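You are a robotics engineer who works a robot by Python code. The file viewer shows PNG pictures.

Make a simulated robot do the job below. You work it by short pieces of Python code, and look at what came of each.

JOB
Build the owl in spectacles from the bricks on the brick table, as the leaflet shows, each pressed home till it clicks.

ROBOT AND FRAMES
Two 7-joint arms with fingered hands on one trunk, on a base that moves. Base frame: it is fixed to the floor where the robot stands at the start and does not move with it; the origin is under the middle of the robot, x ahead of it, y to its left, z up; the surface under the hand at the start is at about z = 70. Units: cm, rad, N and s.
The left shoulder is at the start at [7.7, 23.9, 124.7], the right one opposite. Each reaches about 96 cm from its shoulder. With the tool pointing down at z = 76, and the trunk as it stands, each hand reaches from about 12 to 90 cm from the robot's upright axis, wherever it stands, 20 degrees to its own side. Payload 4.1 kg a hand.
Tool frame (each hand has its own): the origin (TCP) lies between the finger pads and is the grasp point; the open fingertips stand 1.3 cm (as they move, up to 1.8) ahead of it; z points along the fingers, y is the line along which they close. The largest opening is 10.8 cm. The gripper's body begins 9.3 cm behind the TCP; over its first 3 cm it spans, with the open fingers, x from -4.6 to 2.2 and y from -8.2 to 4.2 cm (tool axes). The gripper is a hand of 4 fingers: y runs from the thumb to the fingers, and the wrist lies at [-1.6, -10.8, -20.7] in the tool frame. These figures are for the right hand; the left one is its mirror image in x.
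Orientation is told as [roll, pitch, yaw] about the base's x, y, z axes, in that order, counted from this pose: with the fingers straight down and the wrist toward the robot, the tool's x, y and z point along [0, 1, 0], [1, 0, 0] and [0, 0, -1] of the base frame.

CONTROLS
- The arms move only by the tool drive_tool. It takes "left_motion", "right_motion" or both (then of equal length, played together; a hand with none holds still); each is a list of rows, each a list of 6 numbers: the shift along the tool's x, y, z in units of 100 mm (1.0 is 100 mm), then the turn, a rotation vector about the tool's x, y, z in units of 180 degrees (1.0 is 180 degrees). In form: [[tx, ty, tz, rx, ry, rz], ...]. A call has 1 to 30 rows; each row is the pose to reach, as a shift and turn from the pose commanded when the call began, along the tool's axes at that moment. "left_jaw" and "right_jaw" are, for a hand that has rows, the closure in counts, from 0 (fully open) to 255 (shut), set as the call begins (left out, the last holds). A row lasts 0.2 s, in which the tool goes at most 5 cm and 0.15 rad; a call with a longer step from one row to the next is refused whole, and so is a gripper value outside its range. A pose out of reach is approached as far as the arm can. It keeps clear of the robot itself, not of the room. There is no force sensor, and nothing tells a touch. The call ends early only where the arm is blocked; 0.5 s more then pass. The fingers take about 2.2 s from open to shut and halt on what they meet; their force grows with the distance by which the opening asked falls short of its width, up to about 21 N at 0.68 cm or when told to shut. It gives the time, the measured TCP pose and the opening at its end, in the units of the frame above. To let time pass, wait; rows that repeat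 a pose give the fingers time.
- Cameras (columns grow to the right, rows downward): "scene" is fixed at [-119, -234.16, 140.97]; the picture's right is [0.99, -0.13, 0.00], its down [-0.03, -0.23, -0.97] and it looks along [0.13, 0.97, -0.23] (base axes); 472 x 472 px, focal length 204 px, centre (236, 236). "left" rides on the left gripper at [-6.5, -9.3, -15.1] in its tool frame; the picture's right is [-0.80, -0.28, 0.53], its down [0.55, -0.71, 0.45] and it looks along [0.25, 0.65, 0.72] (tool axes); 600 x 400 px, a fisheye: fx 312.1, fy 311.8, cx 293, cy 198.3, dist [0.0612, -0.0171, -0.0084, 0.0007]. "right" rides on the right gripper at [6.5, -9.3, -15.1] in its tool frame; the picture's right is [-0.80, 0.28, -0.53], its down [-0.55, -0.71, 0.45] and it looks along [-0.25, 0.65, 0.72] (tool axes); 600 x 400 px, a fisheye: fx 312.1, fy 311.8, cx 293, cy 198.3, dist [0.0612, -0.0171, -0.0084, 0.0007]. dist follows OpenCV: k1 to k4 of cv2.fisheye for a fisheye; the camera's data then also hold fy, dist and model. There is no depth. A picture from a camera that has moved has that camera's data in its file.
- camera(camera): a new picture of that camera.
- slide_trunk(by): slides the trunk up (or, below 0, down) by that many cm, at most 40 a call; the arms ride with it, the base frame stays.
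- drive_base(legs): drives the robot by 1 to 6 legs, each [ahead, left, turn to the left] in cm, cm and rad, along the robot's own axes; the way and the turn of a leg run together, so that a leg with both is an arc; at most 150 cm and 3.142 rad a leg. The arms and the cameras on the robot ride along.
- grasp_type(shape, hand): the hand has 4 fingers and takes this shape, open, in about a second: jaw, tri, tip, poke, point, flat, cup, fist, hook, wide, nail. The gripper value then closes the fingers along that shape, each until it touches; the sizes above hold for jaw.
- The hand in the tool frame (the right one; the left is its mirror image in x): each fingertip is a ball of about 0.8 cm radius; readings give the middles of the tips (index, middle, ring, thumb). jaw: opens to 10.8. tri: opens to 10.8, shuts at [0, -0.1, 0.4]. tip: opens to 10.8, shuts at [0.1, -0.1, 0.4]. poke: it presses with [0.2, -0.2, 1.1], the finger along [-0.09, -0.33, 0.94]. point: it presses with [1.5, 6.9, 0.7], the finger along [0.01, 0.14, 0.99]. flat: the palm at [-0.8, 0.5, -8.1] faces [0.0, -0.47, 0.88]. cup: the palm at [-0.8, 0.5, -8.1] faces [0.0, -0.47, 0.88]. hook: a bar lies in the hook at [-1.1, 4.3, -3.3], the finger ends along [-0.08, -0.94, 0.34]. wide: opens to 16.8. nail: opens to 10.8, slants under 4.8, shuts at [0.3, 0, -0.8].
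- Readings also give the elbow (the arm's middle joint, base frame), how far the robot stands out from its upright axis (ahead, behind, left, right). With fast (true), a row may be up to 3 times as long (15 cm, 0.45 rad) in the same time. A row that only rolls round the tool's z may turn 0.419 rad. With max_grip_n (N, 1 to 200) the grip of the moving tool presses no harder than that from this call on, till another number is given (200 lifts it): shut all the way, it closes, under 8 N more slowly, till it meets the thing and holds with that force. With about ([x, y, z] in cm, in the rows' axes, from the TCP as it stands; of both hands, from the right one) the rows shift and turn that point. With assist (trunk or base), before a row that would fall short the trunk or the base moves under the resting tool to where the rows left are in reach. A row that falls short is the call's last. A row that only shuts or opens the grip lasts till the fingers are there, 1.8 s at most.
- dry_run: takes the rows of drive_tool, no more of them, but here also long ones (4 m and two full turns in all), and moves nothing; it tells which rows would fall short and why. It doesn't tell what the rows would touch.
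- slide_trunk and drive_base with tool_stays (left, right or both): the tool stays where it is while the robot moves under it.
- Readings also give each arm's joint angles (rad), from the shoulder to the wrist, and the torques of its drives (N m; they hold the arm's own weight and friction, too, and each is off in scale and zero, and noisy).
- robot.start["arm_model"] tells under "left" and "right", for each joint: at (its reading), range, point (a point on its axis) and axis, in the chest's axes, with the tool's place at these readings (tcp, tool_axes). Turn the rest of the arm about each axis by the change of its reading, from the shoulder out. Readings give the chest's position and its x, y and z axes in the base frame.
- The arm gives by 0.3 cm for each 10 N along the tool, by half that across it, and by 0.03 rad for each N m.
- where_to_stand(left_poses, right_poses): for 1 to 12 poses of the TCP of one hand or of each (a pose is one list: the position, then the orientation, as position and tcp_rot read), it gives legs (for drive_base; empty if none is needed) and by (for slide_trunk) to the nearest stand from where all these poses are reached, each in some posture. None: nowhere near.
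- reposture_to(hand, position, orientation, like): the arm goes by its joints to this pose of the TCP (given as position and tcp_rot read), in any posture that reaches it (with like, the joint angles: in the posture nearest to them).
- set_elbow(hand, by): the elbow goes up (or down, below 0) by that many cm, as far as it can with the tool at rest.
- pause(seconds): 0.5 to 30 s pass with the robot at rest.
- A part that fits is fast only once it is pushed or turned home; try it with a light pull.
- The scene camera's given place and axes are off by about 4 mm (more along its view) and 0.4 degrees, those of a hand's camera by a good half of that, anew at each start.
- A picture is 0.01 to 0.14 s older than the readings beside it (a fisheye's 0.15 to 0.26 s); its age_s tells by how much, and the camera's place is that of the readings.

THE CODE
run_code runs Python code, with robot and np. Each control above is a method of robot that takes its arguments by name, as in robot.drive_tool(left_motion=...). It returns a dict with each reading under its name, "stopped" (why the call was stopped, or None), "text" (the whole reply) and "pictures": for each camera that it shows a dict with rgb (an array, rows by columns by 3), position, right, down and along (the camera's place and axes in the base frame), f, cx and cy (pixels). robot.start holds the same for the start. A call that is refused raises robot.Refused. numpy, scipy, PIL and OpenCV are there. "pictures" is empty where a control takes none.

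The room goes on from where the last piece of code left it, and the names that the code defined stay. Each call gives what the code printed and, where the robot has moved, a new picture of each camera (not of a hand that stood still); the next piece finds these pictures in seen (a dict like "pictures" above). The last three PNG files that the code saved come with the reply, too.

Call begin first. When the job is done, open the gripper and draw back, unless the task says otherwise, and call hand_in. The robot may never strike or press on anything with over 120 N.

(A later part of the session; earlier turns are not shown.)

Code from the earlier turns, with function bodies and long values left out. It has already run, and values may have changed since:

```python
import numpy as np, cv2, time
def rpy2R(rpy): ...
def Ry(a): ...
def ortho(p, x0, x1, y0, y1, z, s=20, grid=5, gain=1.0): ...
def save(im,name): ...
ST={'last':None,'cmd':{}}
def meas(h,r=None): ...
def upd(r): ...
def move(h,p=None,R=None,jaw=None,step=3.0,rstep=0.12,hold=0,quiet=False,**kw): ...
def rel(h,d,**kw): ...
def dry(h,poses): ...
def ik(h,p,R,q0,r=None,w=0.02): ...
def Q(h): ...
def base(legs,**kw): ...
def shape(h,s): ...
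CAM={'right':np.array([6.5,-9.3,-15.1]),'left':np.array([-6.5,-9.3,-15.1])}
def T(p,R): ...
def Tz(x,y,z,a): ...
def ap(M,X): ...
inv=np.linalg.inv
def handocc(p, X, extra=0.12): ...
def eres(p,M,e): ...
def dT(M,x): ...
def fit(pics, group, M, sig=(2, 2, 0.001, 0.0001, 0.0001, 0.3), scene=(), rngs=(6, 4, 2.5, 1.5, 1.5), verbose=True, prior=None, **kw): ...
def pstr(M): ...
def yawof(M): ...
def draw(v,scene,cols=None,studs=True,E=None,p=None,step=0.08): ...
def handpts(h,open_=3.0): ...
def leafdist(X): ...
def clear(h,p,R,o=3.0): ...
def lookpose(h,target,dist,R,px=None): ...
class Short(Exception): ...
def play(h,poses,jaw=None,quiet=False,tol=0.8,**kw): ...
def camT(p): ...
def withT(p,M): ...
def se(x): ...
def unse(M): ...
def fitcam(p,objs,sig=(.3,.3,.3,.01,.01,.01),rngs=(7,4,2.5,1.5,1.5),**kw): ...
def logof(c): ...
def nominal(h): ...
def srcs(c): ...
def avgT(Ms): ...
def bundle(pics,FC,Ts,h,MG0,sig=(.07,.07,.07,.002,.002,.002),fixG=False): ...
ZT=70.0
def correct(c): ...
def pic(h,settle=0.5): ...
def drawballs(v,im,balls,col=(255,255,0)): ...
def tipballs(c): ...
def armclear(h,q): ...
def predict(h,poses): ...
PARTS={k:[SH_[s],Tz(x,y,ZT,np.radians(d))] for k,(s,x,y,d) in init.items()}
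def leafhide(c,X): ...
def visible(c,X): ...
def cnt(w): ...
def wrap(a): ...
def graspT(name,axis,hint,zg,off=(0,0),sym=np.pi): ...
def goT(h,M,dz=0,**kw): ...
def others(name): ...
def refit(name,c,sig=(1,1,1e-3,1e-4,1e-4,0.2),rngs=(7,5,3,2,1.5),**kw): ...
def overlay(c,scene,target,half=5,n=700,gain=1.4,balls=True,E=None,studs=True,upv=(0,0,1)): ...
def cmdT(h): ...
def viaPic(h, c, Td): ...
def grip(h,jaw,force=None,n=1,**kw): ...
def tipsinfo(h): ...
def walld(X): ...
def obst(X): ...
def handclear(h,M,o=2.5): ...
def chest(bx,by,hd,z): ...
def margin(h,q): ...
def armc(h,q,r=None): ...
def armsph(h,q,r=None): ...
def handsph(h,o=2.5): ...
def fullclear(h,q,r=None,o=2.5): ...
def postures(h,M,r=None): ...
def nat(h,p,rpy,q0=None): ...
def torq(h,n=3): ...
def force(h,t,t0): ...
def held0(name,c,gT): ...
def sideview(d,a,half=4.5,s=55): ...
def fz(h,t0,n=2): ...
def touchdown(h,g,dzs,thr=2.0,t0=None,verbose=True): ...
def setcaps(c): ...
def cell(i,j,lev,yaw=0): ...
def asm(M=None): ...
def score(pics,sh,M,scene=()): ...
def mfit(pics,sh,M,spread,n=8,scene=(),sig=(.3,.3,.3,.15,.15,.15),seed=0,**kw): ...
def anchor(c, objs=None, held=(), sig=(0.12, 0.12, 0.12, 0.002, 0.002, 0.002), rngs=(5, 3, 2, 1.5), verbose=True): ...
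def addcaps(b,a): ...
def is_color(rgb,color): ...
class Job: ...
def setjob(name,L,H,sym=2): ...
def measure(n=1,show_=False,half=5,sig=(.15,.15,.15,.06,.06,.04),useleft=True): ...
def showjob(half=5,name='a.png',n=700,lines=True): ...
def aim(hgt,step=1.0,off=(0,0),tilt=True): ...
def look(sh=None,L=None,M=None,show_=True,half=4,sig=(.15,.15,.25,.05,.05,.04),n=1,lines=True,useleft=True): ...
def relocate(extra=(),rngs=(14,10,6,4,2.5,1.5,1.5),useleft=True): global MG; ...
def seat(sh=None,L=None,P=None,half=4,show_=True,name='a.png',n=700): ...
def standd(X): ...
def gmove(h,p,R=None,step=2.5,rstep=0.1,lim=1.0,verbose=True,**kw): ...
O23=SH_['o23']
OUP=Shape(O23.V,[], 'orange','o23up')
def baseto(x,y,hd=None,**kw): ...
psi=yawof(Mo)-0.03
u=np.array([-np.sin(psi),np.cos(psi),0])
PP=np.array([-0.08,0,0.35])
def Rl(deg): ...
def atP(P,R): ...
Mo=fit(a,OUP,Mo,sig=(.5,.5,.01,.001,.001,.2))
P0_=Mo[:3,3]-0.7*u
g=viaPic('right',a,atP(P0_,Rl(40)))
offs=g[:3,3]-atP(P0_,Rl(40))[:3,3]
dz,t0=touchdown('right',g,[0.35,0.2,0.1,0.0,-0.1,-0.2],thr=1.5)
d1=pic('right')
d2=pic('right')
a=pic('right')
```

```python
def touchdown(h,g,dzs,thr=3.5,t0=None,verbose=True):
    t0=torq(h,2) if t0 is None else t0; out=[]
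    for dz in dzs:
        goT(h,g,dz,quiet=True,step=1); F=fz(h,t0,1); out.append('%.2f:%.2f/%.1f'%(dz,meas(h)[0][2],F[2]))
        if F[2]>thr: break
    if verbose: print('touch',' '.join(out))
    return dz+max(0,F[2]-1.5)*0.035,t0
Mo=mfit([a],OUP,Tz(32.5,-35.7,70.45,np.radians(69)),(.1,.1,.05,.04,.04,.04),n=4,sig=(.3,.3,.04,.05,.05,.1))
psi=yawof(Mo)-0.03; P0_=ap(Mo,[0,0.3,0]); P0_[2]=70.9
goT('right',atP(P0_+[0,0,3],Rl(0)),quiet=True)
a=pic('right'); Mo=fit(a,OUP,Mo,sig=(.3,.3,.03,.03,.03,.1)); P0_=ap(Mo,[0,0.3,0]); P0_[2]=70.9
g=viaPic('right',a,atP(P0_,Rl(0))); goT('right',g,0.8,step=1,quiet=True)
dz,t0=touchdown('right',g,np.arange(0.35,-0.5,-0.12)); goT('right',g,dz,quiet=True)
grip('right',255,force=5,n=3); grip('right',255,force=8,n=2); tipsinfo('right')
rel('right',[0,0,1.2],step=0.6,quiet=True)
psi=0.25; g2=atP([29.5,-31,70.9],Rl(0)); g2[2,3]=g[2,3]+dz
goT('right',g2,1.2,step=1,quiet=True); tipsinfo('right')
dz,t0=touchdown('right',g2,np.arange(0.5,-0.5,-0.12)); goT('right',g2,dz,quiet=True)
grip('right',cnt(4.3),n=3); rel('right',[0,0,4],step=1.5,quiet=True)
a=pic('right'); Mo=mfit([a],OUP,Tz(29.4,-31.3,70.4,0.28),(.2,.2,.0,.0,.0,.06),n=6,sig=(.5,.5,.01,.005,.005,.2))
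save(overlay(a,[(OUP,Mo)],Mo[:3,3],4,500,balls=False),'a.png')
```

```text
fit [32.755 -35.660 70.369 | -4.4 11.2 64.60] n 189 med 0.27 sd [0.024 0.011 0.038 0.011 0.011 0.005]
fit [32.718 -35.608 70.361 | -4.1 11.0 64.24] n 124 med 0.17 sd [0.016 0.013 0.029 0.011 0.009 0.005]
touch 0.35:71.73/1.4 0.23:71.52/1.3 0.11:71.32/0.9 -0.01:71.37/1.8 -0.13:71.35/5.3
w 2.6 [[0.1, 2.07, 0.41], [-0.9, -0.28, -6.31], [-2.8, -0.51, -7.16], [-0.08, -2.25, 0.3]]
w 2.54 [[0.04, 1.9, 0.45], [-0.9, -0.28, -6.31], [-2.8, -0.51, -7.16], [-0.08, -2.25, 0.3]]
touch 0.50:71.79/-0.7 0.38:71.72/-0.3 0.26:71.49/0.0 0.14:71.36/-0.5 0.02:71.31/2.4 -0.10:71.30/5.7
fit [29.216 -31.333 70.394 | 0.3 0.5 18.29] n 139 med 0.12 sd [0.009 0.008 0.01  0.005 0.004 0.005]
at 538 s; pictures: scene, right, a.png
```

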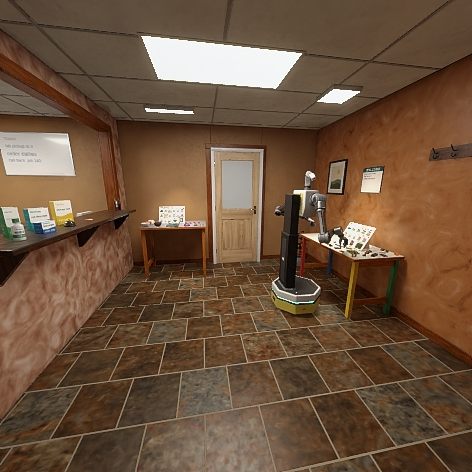

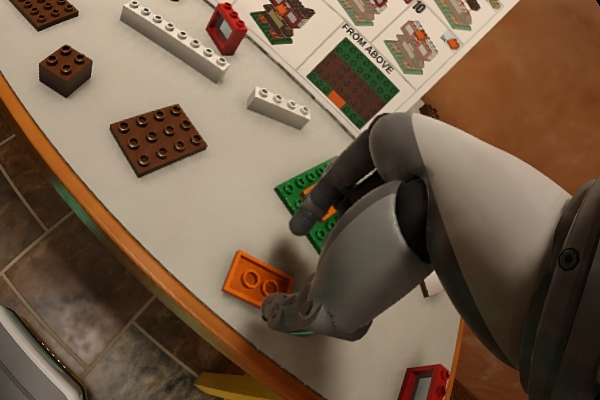

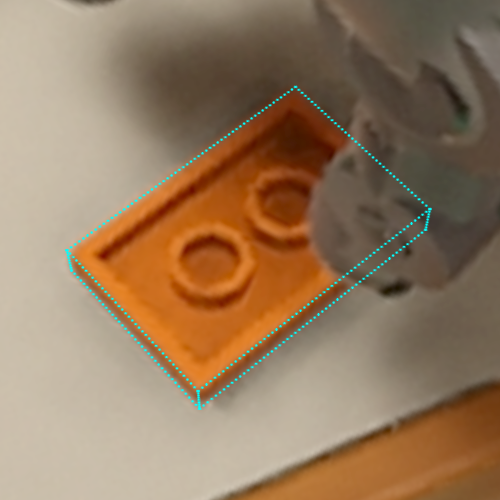

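```python
psi=yawof(Mo)-0.03; u=np.array([-np.sin(psi),np.cos(psi),0])
P0_=Mo[:3,3]-0.5*u; P0_[2]=71.0
goT('right',atP(P0_+[0,0,2.5],Rl(30)),quiet=True); print(Q('right'))
a=pic('right'); Mo=fit(a,OUP,Mo,sig=(.3,.3,.005,.001,.001,.1)); P0_=Mo[:3,3]-0.5*u; P0_[2]=71.0
g=viaPic('right',a,atP(P0_,Rl(30))); goT('right',g,0.8,step=1,quiet=True)
dz,t0=touchdown('right',g,np.arange(0.45,-0.6,-0.12),thr=4.5); goT('right',g,dz-0.03,quiet=True)
print('ball centre',ap(T(*meas('right')),PP))
grip('right',255,force=5,n=3); grip('right',255,force=8,n=2); tipsinfo('right')
rel('right',[0,0,0.6],step=0.3,quiet=True); tipsinfo('right')
d1=pic('right'); upd(robot.pause(seconds=6)); d2=pic('right'); tipsinfo('right')
save(np.hstack([overlay(x,[],ap(x['T'],[0,0,0]),4.5,600,balls=False) for x in(d1,d2)]),'a.png')
```

```text
[-0.026  0.611 -0.635  1.93   0.637 -0.731  0.52 ]
fit [29.306 -31.388 70.394 | 0.3 0.5 18.68] n 82 med 0.15 sd [0.01  0.009 0.005 0.001 0.001 0.006]
touch 0.45:71.58/-0.1 0.33:71.54/-0.2 0.21:71.55/2.6 0.09:71.54/6.2
ball centre [ 29.47900593 -31.86021097  71.10651562]
w 2.89 [[0.05, 2.1, 0.41], [-0.84, -0.32, -6.31], [-2.76, -0.48, -7.13], [-0.13, -2.2, 0.24]]
w 2.61 [[-0.05, 2.21, 0.49], [-0.89, -0.34, -6.18], [-2.73, -0.44, -6.92], [-0.13, -2.2, 0.24]]
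w 2.73 [[0.05, 2.2, 0.41], [-0.87, -0.42, -5.94], [-2.74, -0.62, -6.72], [-0.13, -2.2, 0.24]]
at 557 s; pictures: scene, right, a.png
```

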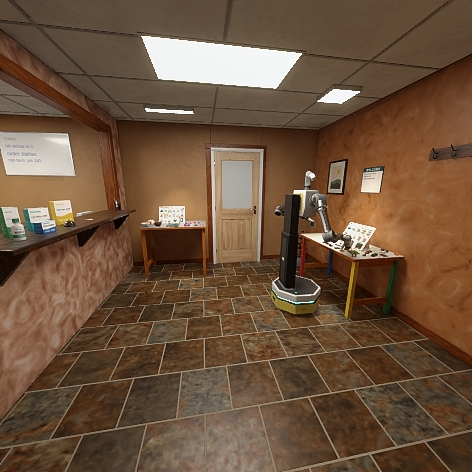

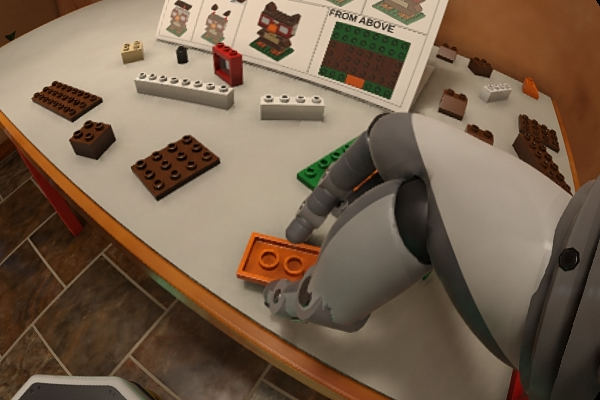

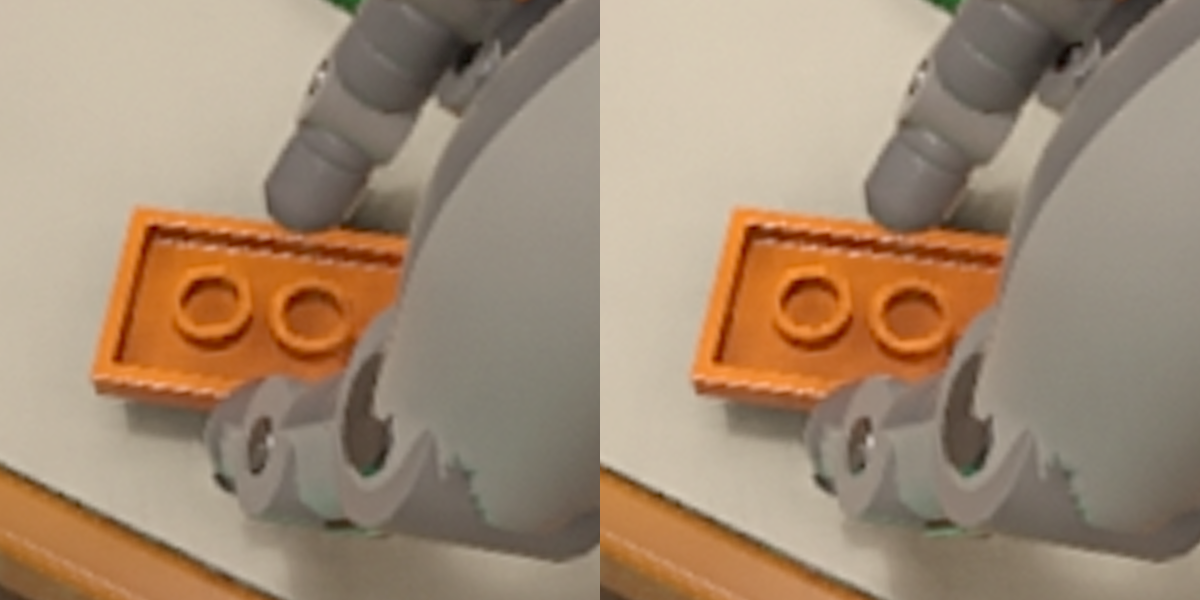

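```python
offs=ST['cmd']['right'][0]-meas('right')[0]; print(offs)
poses=[]; Pa=ap(cmdT('right'),PP); Pb=np.array([31.2,-37.5,0])
for al in np.linspace(0,100,21)[1:]:
    r_=np.radians(al); hh=max(2.88*np.sin(r_)+0.7*np.cos(r_),2.57*np.sin(r_)+1.1*np.cos(r_),2.88*np.sin(r_))+0.55
    P=Pa+(Pb-Pa)*al/100; P[2]=70+hh; M=atP(P,Rl(30-al)); poses.append((M[:3,3],M[:3,:3]))
print(dry('right',poses))
play('right',poses[:12]); tipsinfo('right'); print(np.round(fullclear('right',Q('right')),1))
q,e=ik('right',*poses[-1],Q('right')); C2,r2=armsph('right',q); k=np.argmin(C2[:,2]-r2); print(q.round(2),C2[k].round(1),r2[k])
if ST['last']['right_width']>2 and (C2[k][2]-r2[k]>71.5 or C2[k][0]+r2[k]<23):
    play('right',poses[12:]); tipsinfo('right'); print(Q('right'),np.round(fullclear('right',Q('right')),1))
d2=pic('right'); save(overlay(d2,[],ap(d2['T'],[0,0,0]),5.5,700,balls=False),'a.png')
```

```text
[ 0.08490917 -0.01070223 -0.11955754]
every row is in reach
right fingertips at the last pose, as now bent (base frame): [[33.3, -37.0, 73.3], [29.2, -32.3, 76.3], [29.0, -32.3, 78.2], [29.0, -38.2, 73.4]]
{"right joints allow a turn about the tool's z of": [1.396, -4.887]}
right t=560 p [ 30.49 -35.15  73.54] rpy [-0.529, -0.002, 0.289] err [ 0.03 -0.19 -0.12] [-0.005 -0.003 -0.   ] w 2.71
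w 2.71 [[0.05, 2.2, 0.41], [-0.9, -0.3, -5.88], [-2.74, -0.62, -6.72], [-0.13, -2.2, 0.24]]
[17.5 29.  51.4 83.2]
[ 0.13  0.26 -1.09  1.34 -1.04 -1.53  0.62] [ 12.3 -23.4  75.8] 3.9
{"right joints allow a turn about the tool's z of": [1.222, -1.92]}
right t=562 p [ 31.02 -37.29  73.45] rpy [-1.224, 0.0, 0.284] err [-0.08 -0.13  0.02] [-0.002 -0.001 -0.005] w 0.01
w 0.01 [[0.16, 0.68, 0.53], [-1.0, -0.42, -5.1], [-2.78, -0.83, -6.0], [0.13, -0.87, 0.25]]
[ 0.105  0.246 -1.061  1.344 -1.073 -1.515  0.6  ] [16.8 29.8 51.1 72. ]
at 563 s; pictures: scene, right, a.png
```

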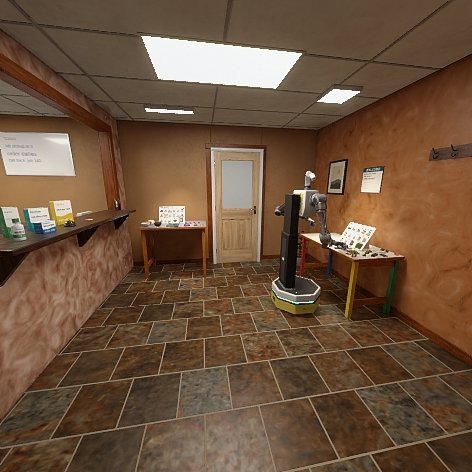

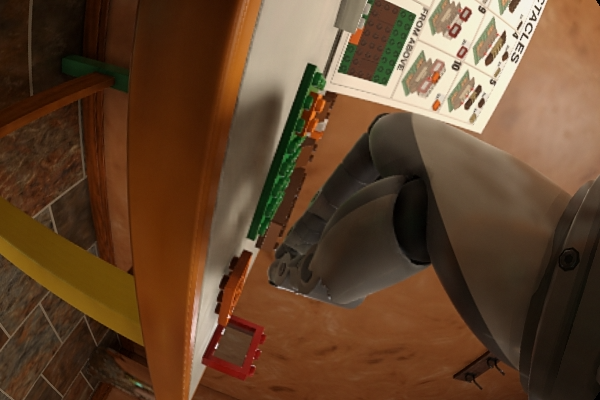

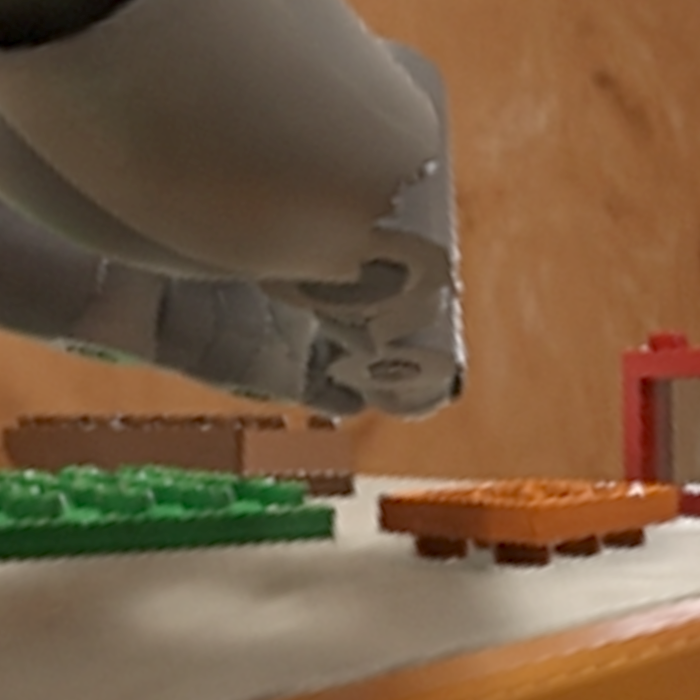

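```python
rel('right',[0,0,4],quiet=True); goT('right',atP([29,-42,79],Rl(0)),jaw=cnt(4.4),max_grip_n=200,quiet=True)
a=pic('right'); refit('rB',a)
save(ortho(a,22,40,-54,-32,71.04,s=36,grid=2,gain=1.2),'a.png')
```

```text
fit [30.830 -48.919 70.000 | -0.0 -0.0 3.07] n 56 med 0.07 sd [0.014 0.046 0.001 0.    0.    0.023]
at 567 s; pictures: scene, right, a.png
```

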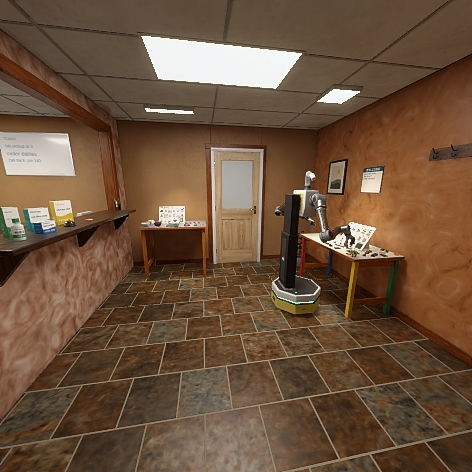

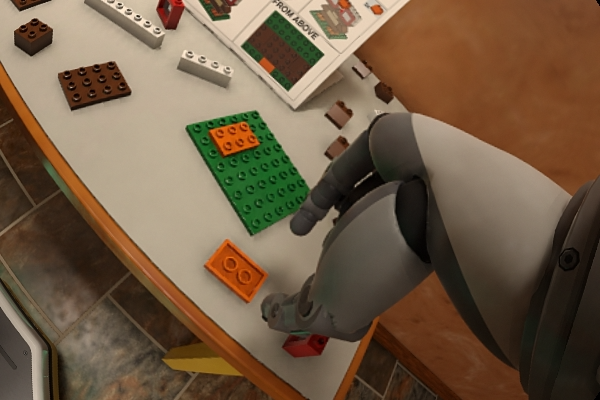

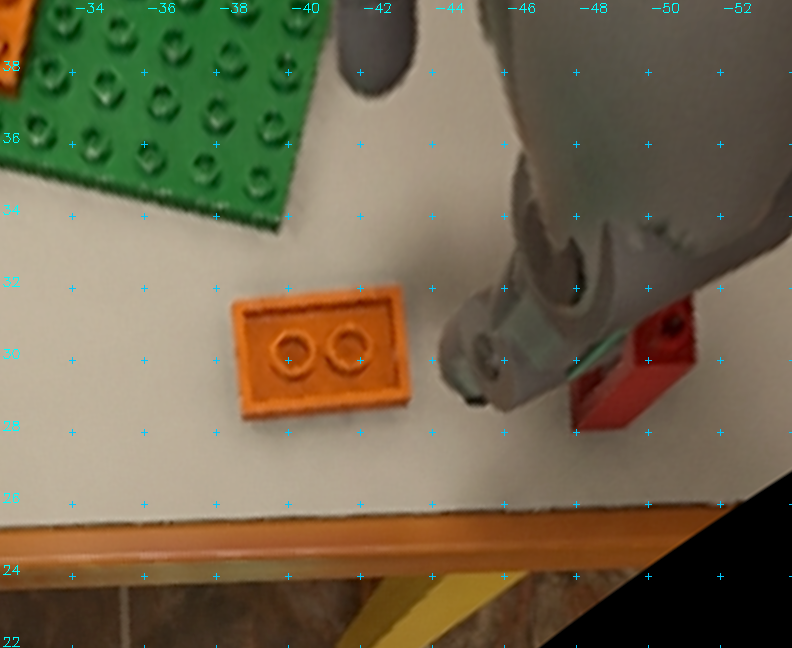

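```python
Mo=fit(a,OUP,Tz(30.2,-40.9,70.4,np.radians(5)),sig=(.3,.3,.01,.005,.005,.1))
psi=yawof(Mo)-0.03; P0_=Mo[:3,3].copy(); P0_[2]=70.98
goT('right',atP(P0_+[0,0,3],Rl(0)),quiet=True)
a=pic('right'); Mo=fit(a,OUP,Mo,sig=(.3,.3,.01,.005,.005,.1)); P0_=Mo[:3,3].copy(); P0_[2]=70.98
g=viaPic('right',a,atP(P0_,Rl(0))); goT('right',g,0.8,step=1,quiet=True)
dz,t0=touchdown('right',g,np.arange(0.3,-0.5,-0.12),thr=4.5); goT('right',g,dz-0.03,quiet=True)
Hh=inv(atP(P0_,Rl(0)))@Mo
grip('right',255,force=5,n=3); grip('right',255,force=8,n=2); tipsinfo('right')
rel('right',[0,0,1.5],step=0.5,quiet=True); d1=pic('right'); rel('right',[4,1,1.5],step=1,quiet=True); upd(robot.pause(seconds=3)); d2=pic('right'); tipsinfo('right')
save(np.hstack([overlay(x,[(OUP,x['T']@Hh)],ap(x['T'],[0,0,0]),4.5,500,balls=False) for x in(d1,d2)]),'a.png')
```

```text
fit [30.314 -40.924 70.399 | 0.0 -0.0 5.50] n 170 med 0.09 sd [0.008 0.008 0.01  0.005 0.004 0.004]
fit [30.404 -40.989 70.397 | 0.2 0.2 5.04] n 131 med 0.14 sd [0.009 0.008 0.01  0.005 0.004 0.005]
touch 0.30:71.69/0.5 0.18:71.70/0.1 0.06:71.63/0.0 -0.06:71.26/0.7 -0.18:71.20/1.9 -0.30:71.31/5.5
w 2.74 [[-0.02, 2.05, 0.33], [-0.95, -0.4, -5.87], [-2.7, -0.72, -6.65], [-0.31, -2.06, 0.31]]
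w 2.79 [[-0.02, 2.05, 0.33], [-0.92, -0.24, -6.25], [-2.79, -0.38, -7.13], [-0.11, -2.23, 0.35]]
at 585 s; pictures: scene, right, a.png
```

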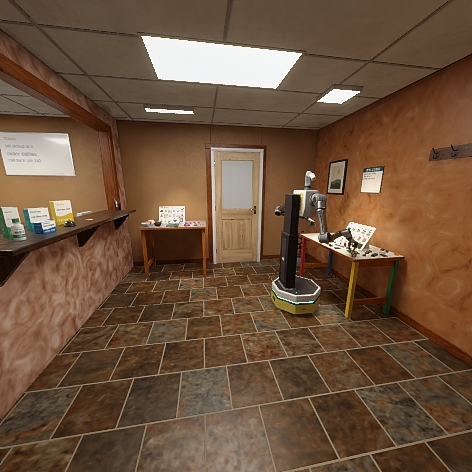

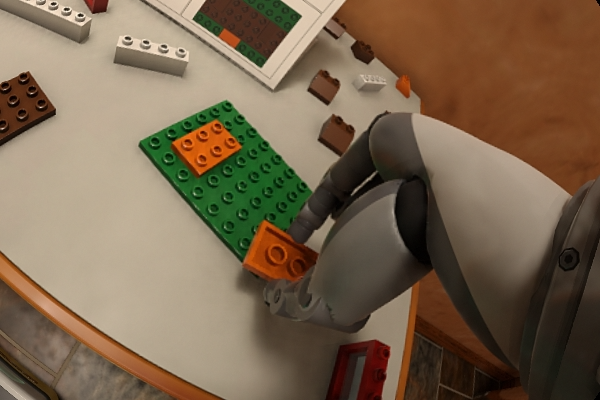

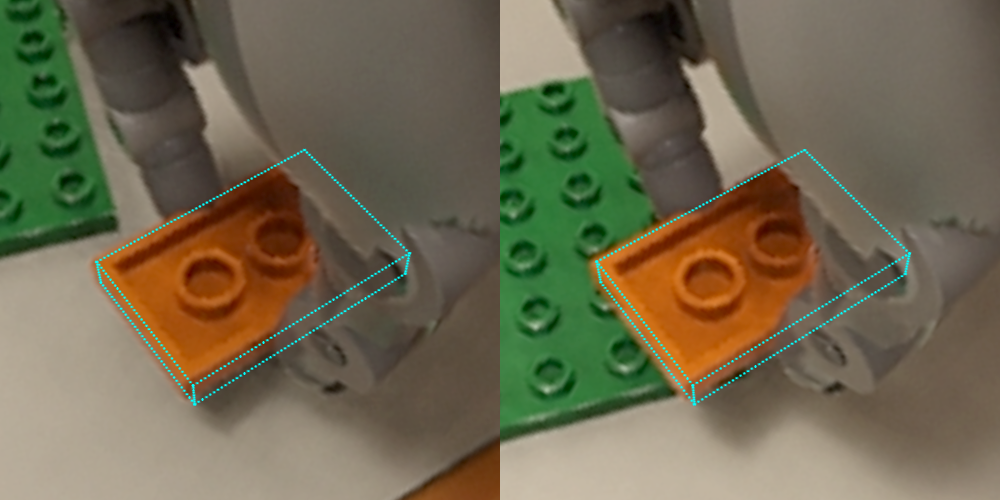

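```python
move('right',[38,-30,75.3],step=1.5,quiet=True)
base([[2,32,0]]); tipsinfo('right')
assert ST['last']['right_width']>2.2
Mt=PARTS['t22'][1]; psi=yawof(Mt)-0.03
goT('right',atP([43,3,75.6],Rl(0)),step=1.5,rstep=0.1,quiet=True); print(Q('right'))
a=pic('right'); Mt=refit('t22',a)
Mh=mfit([a],OUP,a['T']@Hh,(.05,.05,.03,.05,.05,.03),n=4,sig=(.15,.15,.04,.1,.1,.1)); Hh=inv(a['T'])@Mh; print(pstr(Hh))
save(overlay(a,[(OUP,Mh),PARTS['t22']],Mh[:3,3]-[0,0,2],6,700,balls=False),'a.png')
```

```text
None [-14.53, 13.59, -0.0] [21.37, 55.86, 85.99] [39.84, 1.05, 75.42]
w 2.76 [[-0.02, 2.05, 0.33], [-0.92, -0.24, -6.25], [-2.79, -0.38, -7.13], [-0.11, -2.23, 0.35]]
[ 0.346  0.18  -0.831  1.545 -0.276 -1.62   1.552]
fit [44.815 6.423 70.000 | 0.0 -0.0 -35.49] n 165 med 0.15 sd [0.007 0.008 0.001 0.    0.    0.006]
fit [43.163 2.893 75.113 | -1.2 1.5 -37.25] n 71 med 0.09 sd [0.02  0.029 0.039 0.014 0.014 0.007]
[0.023 0.075 0.905 | 178.5 -1.7 88.73]
at 593 s; pictures: scene, right, left, a.png
```

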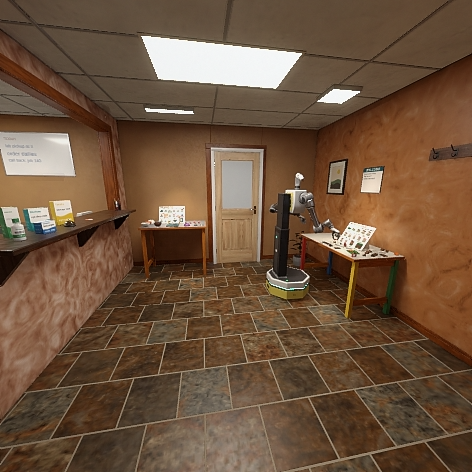

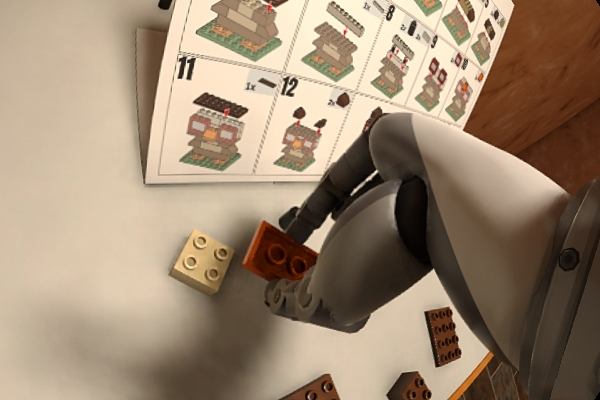

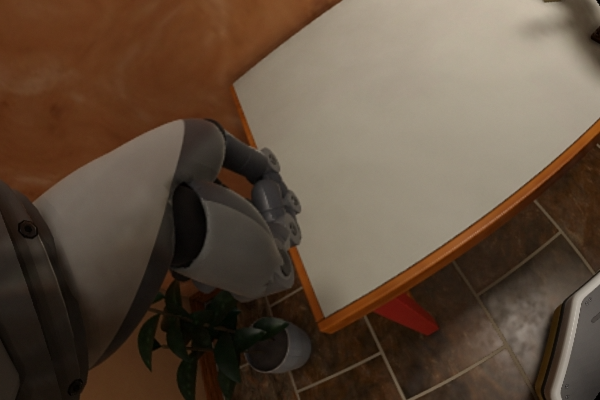

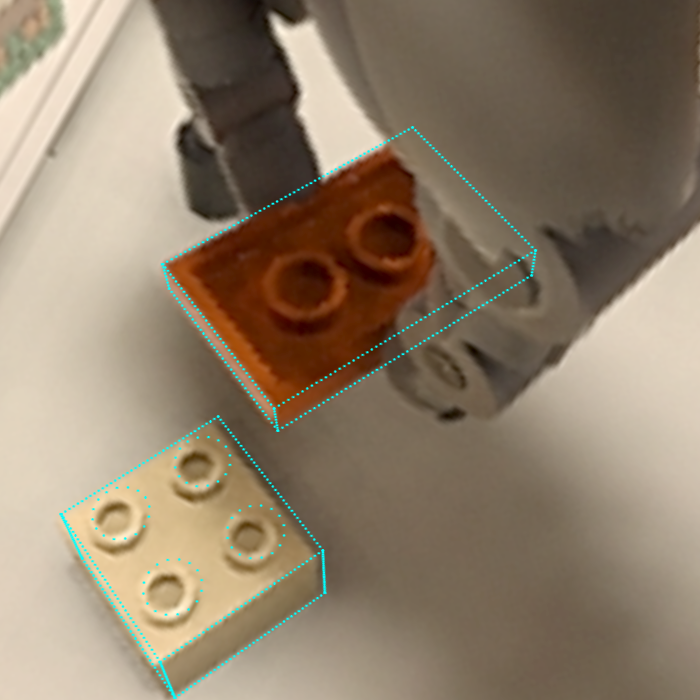

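```python
Hh[:3,3]=[0.0,-0.05,0.9]
Md=Mt@Tz(0,0,1.92+0.8,0); g=viaPic('right',a,Md@inv(Hh))
goT('right',g,1.2,step=1,quiet=True)
a=pic('right'); Mt=refit('t22',a,rngs=(4,2.5,2,1.5)); Md=Mt@Tz(0,0,1.92+0.8,0); g=viaPic('right',a,Md@inv(Hh))
dz,t0=touchdown('right',g,np.arange(0.5,-0.65,-0.15),thr=2.5); goT('right',g,dz,quiet=True)
b=pic('right')
grip('right',cnt(4.4),n=3); rel('right',[0,0,2.5],step=0.8,quiet=True)
a=pic('right'); Mo=fit(a,OUP,Md,sig=(.2,.2,.1,.05,.05,.1),rngs=(7,5,3,2,1.5))
save(np.hstack([overlay(b,[],Md[:3,3],4.5,600,balls=False),overlay(a,[(OUP,Mo),PARTS['t22']],Md[:3,3],4.5,600,balls=False,studs=False)]),'a.png')
```

```text
fit [44.814 6.387 70.000 | 0.0 -0.0 -34.50] n 48 med 0.09 sd [0.037 0.034 0.001 0.    0.    0.028]
touch 0.50:74.14/0.4 0.35:74.11/0.2 0.20:73.90/0.4 0.05:73.69/0.3 -0.10:73.69/2.7
fit [44.811 6.344 72.622 | -0.1 0.7 -33.43] n 144 med 0.09 sd [0.021 0.036 0.062 0.011 0.012 0.005]
at 607 s; pictures: scene, right, a.png
```

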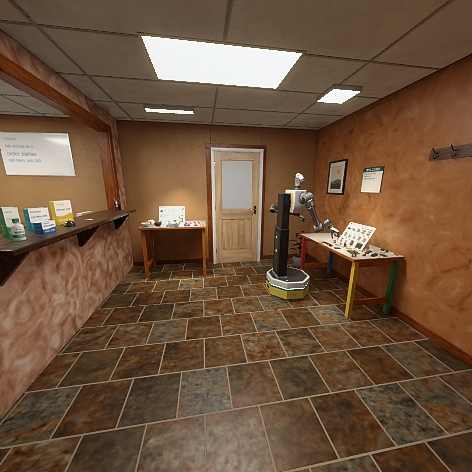

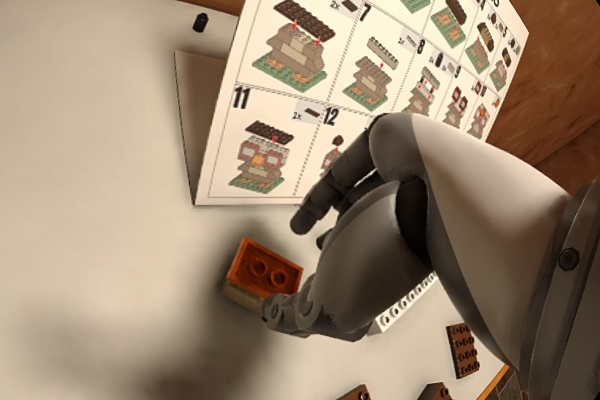

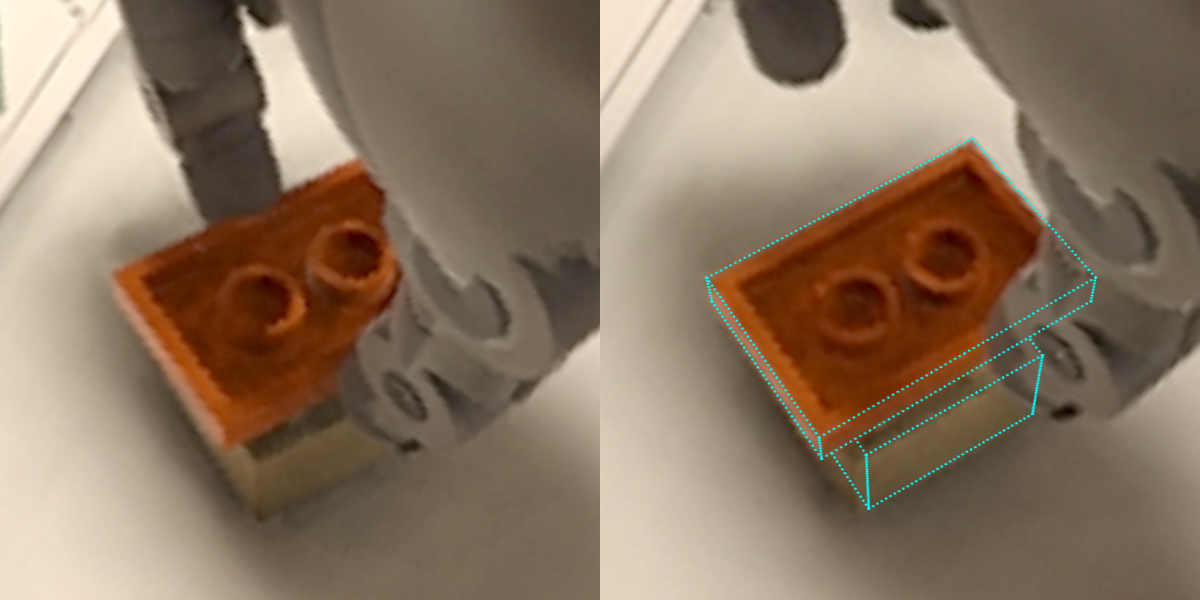

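```python
Mo=fit(a,OUP,T([44.77,6.39,72.7],Mo[:3,:3]),sig=(.2,.2,.02,.02,.02,.1),rngs=(3,2,1.5))
psi=yawof(Mo)-0.03; u=np.array([-np.sin(psi),np.cos(psi),0]); P0_=Mo[:3,3]-0.4*u; P0_[2]=73.02
print(dry('right',[(atP(P0_+[0,0,2.5],Rl(50))[:3,3],Rl(50)),(atP(P0_,Rl(50))[:3,3],Rl(50))]))
goT('right',atP(P0_+[0,0,2.5],Rl(50)),quiet=True); print(Q('right'),np.round(fullclear('right',Q('right')),1))
a=pic('right'); Mo=fit(a,OUP,Mo,sig=(.2,.2,.02,.01,.01,.05),rngs=(4,3,2,1.5)); P0_=Mo[:3,3]-0.4*u; P0_[2]=73.02
goT('right',viaPic('right',a,atP(P0_,Rl(50))),step=0.8,quiet=True)
for i in range(2):
    b=pic('right'); e=P0_-ap(b['T'],PP); print('err',e.round(2))
    if np.abs(e).max()>0.09: rel('right',e,quiet=True)
    else: break
grip('right',255,force=5,n=3); grip('right',255,force=8,n=2); tipsinfo('right')
Hh=inv(atP(P0_,Rl(50)))@Mo
rel('right',[0,0,0.8],step=0.4,quiet=True); d1=pic('right'); upd(robot.pause(seconds=4)); d2=pic('right'); tipsinfo('right')
save(np.hstack([overlay(x,[(OUP,x['T']@Hh)],ap(x['T'],[0,0,0]),4.5,500,balls=False) for x in(d1,d2)]),'a.png')
psi=0.3; print(dry('right',[(atP([43,14,76],Rl(20))[:3,3],Rl(20)),(atP([42,20,74],Rl(-60))[:3,3],Rl(-60))]))
```

```text
fit [44.787 6.382 72.693 | 0.0 1.2 -33.39] n 143 med 0.10 sd [0.01  0.014 0.019 0.008 0.01  0.005]
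every row is in reach
right fingertips at the last pose, as now bent (base frame): [[47.1, 4.5, 73.0], [41.5, 2.4, 75.8], [40.1, 1.2, 75.1], [42.0, 7.7, 72.9]]
[ 0.049  0.276 -0.7    1.541 -0.59  -0.595  2.115] [ 5.1 15.7 38.  79.1]
fit [44.765 6.421 72.693 | 0.1 1.0 -32.86] n 60 med 0.14 sd [0.023 0.012 0.02  0.009 0.008 0.01 ]
err [-0.08 -0.07 -0.08]
w 2.89 [[-0.02, 1.98, 0.38], [-0.87, -0.26, -6.34], [-2.66, -0.36, -7.09], [-0.1, -2.22, 0.26]]
w 2.83 [[-0.02, 1.98, 0.38], [-0.87, -0.26, -6.34], [-2.66, -0.36, -7.09], [-0.1, -2.22, 0.26]]
every row is in reach
right fingertips at the last pose, as now bent (base frame): [[43.9, 20.6, 74.0], [40.1, 25.1, 78.1], [40.1, 24.8, 80.1], [39.8, 19.4, 74.1]]
at 620 s; pictures: scene, right, a.png
```

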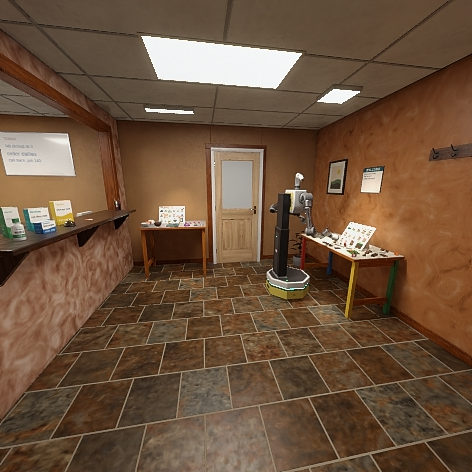

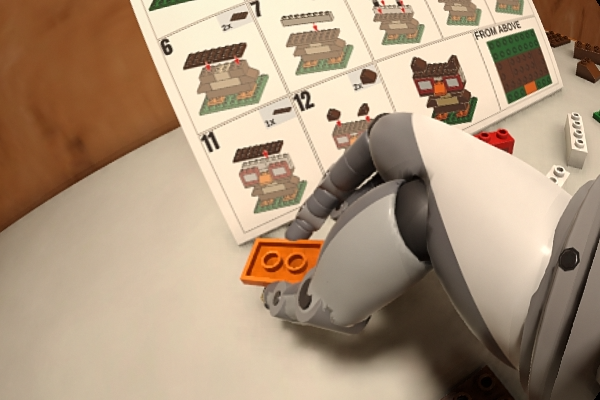

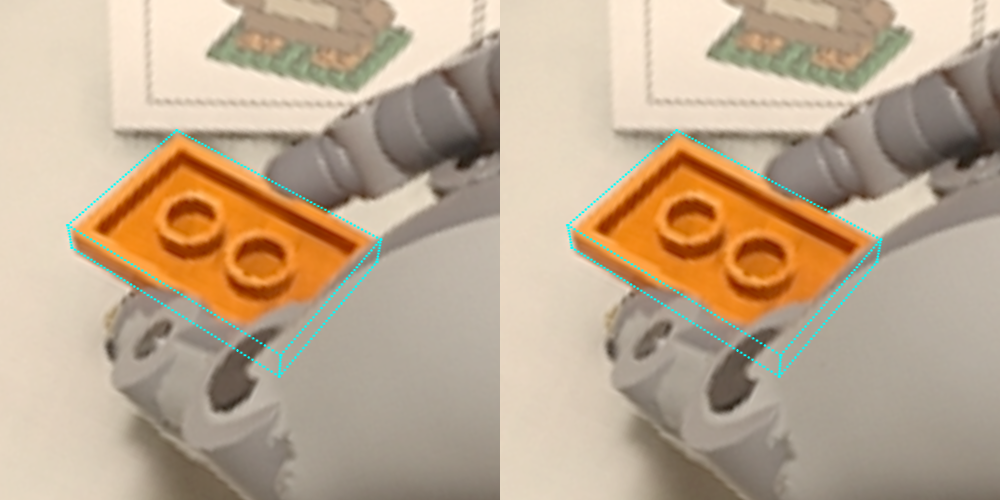

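```python
rel('right',[-1,3,2],step=1.5,quiet=True)
goT('right',atP([42,16,75.5],Rl(20)),step=1.5,rstep=0.1,quiet=True); print(Q('right'),np.round(fullclear('right',Q('right')),1)); tipsinfo('right')
for lean in (0,-20,-40,-50,-60):
    M=atP([42,18,74.0],Rl(lean)); q,e=ik('right',M[:3,3],M[:3,:3],Q('right')); c=fullclear('right',q)
    if c[3]<73: print('too low',c); break
    goT('right',M,step=1.5,rstep=0.1,quiet=True); print(lean,Q('right'),np.round(fullclear('right',Q('right')),1),ST['last']['right_width'])
d2=pic('right'); Mh=fit(d2,OUP,d2['T']@Hh,sig=(.1,.1,.1,.1,.1,.1)); print(pstr(inv(d2['T'])@Mh),pstr(Hh))
save(overlay(d2,[(OUP,Mh)],ap(d2['T'],[0,0,0]),5.5,700,balls=False),'a.png')
```

```text
[ 0.674  0.534 -1.375  1.632  0.201 -0.712  1.456] [ 8.1 17.7 37.8 87.2]
w 2.79 [[-0.02, 1.98, 0.38], [-0.87, -0.26, -6.34], [-2.66, -0.36, -7.09], [-0.1, -2.22, 0.26]]
0 [ 0.764  0.375 -1.494  1.566  0.122 -1.079  1.429] [10.5 21.1 38.2 87.1] 2.79
-20 [ 0.829  0.222 -1.593  1.457  0.098 -1.391  1.342] [11.3 23.3 38.5 86.1] 2.79
-40 [ 0.878  0.038 -1.719  1.232  0.11  -1.606  1.244] [11.2 25.8 38.7 82.8] 2.79
-50 [ 0.89  -0.063 -1.805  1.073  0.133 -1.662  1.203] [11.2 26.9 38.8 80.4] 2.77
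-60 [ 0.874 -0.18  -1.894  0.862  0.141 -1.689  1.134] [11.2 26.8 38.9 77.6] 2.77
fit [42.010 17.761 73.722 | -111.2 2.4 18.52] n 37 med 0.11 sd [0.069 0.065 0.051 0.058 0.052 0.025]
[-0.091 -0.009 0.883 | 128.7 -0.1 87.27] [-0.073 -0.000 0.866 | 130.1 -2.4 89.32]
at 631 s; pictures: scene, right, a.png
```

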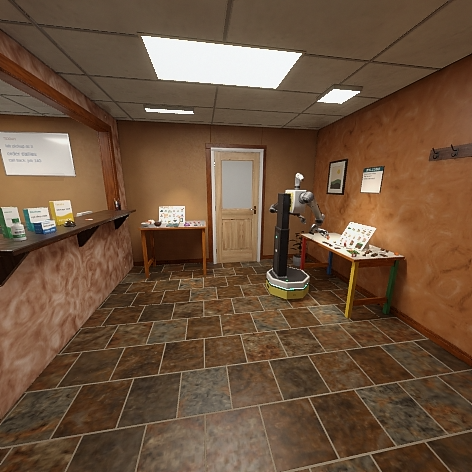

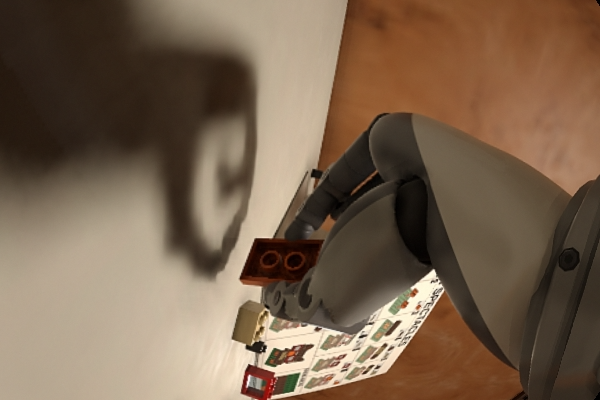

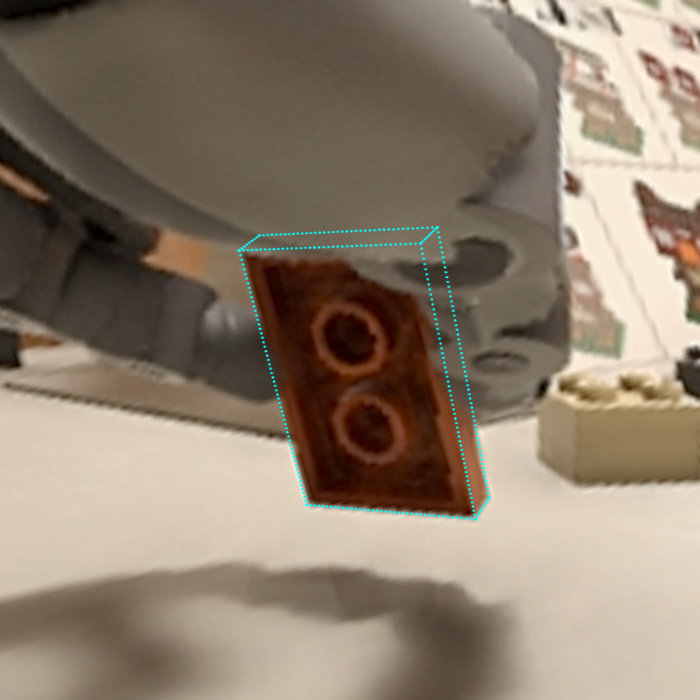

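```python
u=np.array([-np.sin(psi),np.cos(psi),0]); offs=cmdT('right')[:3,3]-d2['T'][:3,3]; print(offs)
Pc=ap(d2['T'],PP); piv=Pc-u*(2.78*np.cos(np.radians(69))-0.32*np.sin(np.radians(69))); piv[2]=70
poses=[]
for ph,lean in zip(np.linspace(69,22,10),np.linspace(-60,-48,10)):
    r_=np.radians(ph); P=piv+u*(2.65*np.cos(r_)-0.32*np.sin(r_))+np.array([0,0,2.74*np.sin(r_)+0.32*np.cos(r_)]); M=atP(P+offs,Rl(lean)); poses.append((M[:3,3],M[:3,:3]))
q,e=ik('right',*poses[-1],Q('right')); print(np.round(fullclear('right',q),1), ap(T(*poses[-1]),CAM['right']))
grip('right',255,force=5,n=2)
move('right',*poses[0],step=0.4,quiet=True); play('right',poses[1:]); tipsinfo('right')
d1=pic('right')
grip('right',cnt(4.4),n=3); rel('right',[0,0,3],step=1,quiet=True); goT('right',atP([41,16,77],Rl(0)),quiet=True)
a=pic('right')
save(np.hstack([overlay(d1,[],ap(d1['T'],[0,0,0]),5.5,600,balls=False),ortho(a,35,50,10,25,70.64,s=40,grid=2)]),'a.png')
```

```text
[ 0.11873504 -0.20955803  0.02001977]
[12.1 28.8 39.1 78.3] [27.93664373 31.99326224 76.79131558]
{"right joints allow a turn about the tool's z of": [0.175, -1.745]}
right t=636 p [41.37 19.76 71.62] rpy [-0.839, -0.003, 0.299] err [-0.05 -0.11  0.1 ] [-0.    -0.003 -0.001] w 2.48
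w 2.48 [[0.07, 1.82, 0.39], [-0.85, -0.3, -6.21], [-2.74, -0.54, -7.03], [-0.16, -2.11, 0.35]]
at 642 s; pictures: scene, right, a.png
```

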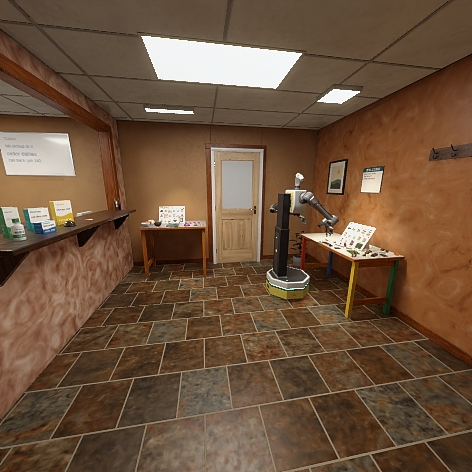

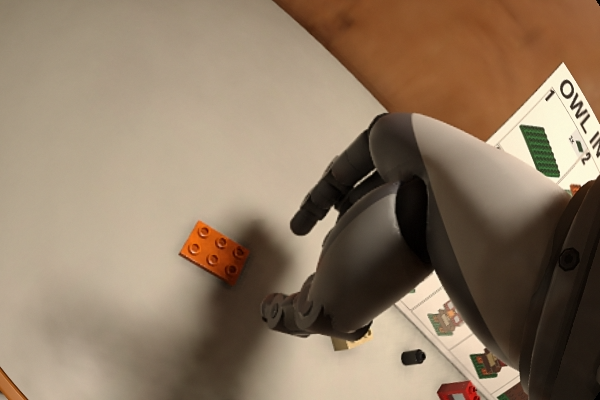

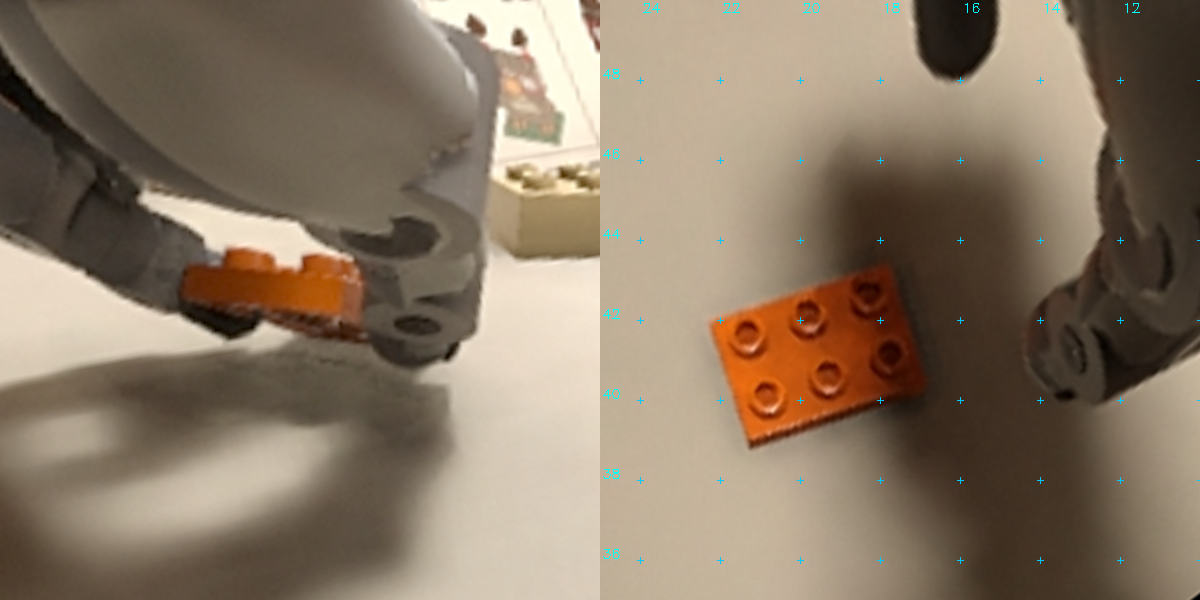

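```python
PARTS['oB'][1]=Tz(41.1,19.5,ZT,np.radians(18)); refit('oB',a)
shape('right','nail'); grip('right',cnt(4.0),force=200,n=2)
def nailpick(name,axis,hint,forces=(5,),off=(0,0),w=None,thr=3.5,lift=1.0,lean=0):
    gd=lambda: graspT(name,axis,hint,0.05,off=off)@T([0,0,-0.85],np.eye(3))@T([0,0,0],Ry(np.radians(lean)))@T([-0.1,0,0.85],np.eye(3))
    if w: grip('right',cnt(w),force=200,n=2)
    goT('right',gd(),2.5,quiet=True,step=2.5)
    a=pic('right'); refit(name,a,rngs=(5,3,2,1.5)); g=viaPic('right',a,gd())
    goT('right',g,0.7,step=1,quiet=True)
    dz,t0=touchdown('right',g,np.arange(0.25,-0.6,-0.12),thr=thr); goT('right',g,dz-0.03,quiet=True)
    b=pic('right'); H=inv(b['T'])@PARTS[name][1]
    for f in forces: grip('right',255,force=f,n=3); tipsinfo('right')
    rel('right',[0,0,lift],step=0.5,quiet=True)
    return H
def watch(sh,H,times,half=4):
    ims=[]
    for t in times:
        d=pic('right',t); r=ST['last']; print('t %.0f w %.2f'%(r['clock'],r['right_width']),r['right_fingertips'][0],r['right_fingertips'][1],r['right_fingertips'][3]); ims.append(overlay(d,[(sh,d['T']@H)],ap(d['T'],[0,0,0]),half,380,balls=False,studs=False))
    save(np.hstack(ims),'a.png'); return d
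H=nailpick('oB','x',0.3,forces=(5,15))
d=watch(O23,H,[0.5,5,10,20])
```

```text
fit [41.218 19.555 70.000 | -0.0 0.0 18.23] n 153 med 0.14 sd [0.007 0.009 0.001 0.    0.    0.005]
fit [41.208 19.498 70.000 | 0.0 0.0 18.27] n 50 med 0.09 sd [0.026 0.011 0.001 0.    0.    0.009]
touch 0.25:70.40/0.4 0.13:70.23/0.5 0.01:70.06/0.3 -0.11:70.05/3.8
w 2.74 [[0.19, 2.06, -0.86], [-0.9, -0.38, -5.77], [-2.64, -0.68, -6.64], [0.04, -2.13, -0.87]]
w 2.73 [[0.19, 2.06, -0.86], [-1.07, -0.36, -5.67], [-2.71, -0.6, -6.44], [0.04, -2.13, -0.87]]
t 657 w 2.42 [0.21, 1.96, -0.71] [-0.91, -0.25, -5.98] [0.04, -2.13, -0.87]
t 662 w 2.18 [0.11, 2.04, -0.65] [-0.93, -0.12, -6.48] [0.05, -1.96, -0.81]
t 672 w 2.26 [0.23, 1.94, -0.74] [-0.93, -0.12, -6.48] [0.05, -1.96, -0.81]
t 692 w 2.31 [0.23, 1.94, -0.74] [-0.93, -0.12, -6.48] [0.05, -2.1, -0.84]
at 692 s; pictures: scene, right, a.png
```

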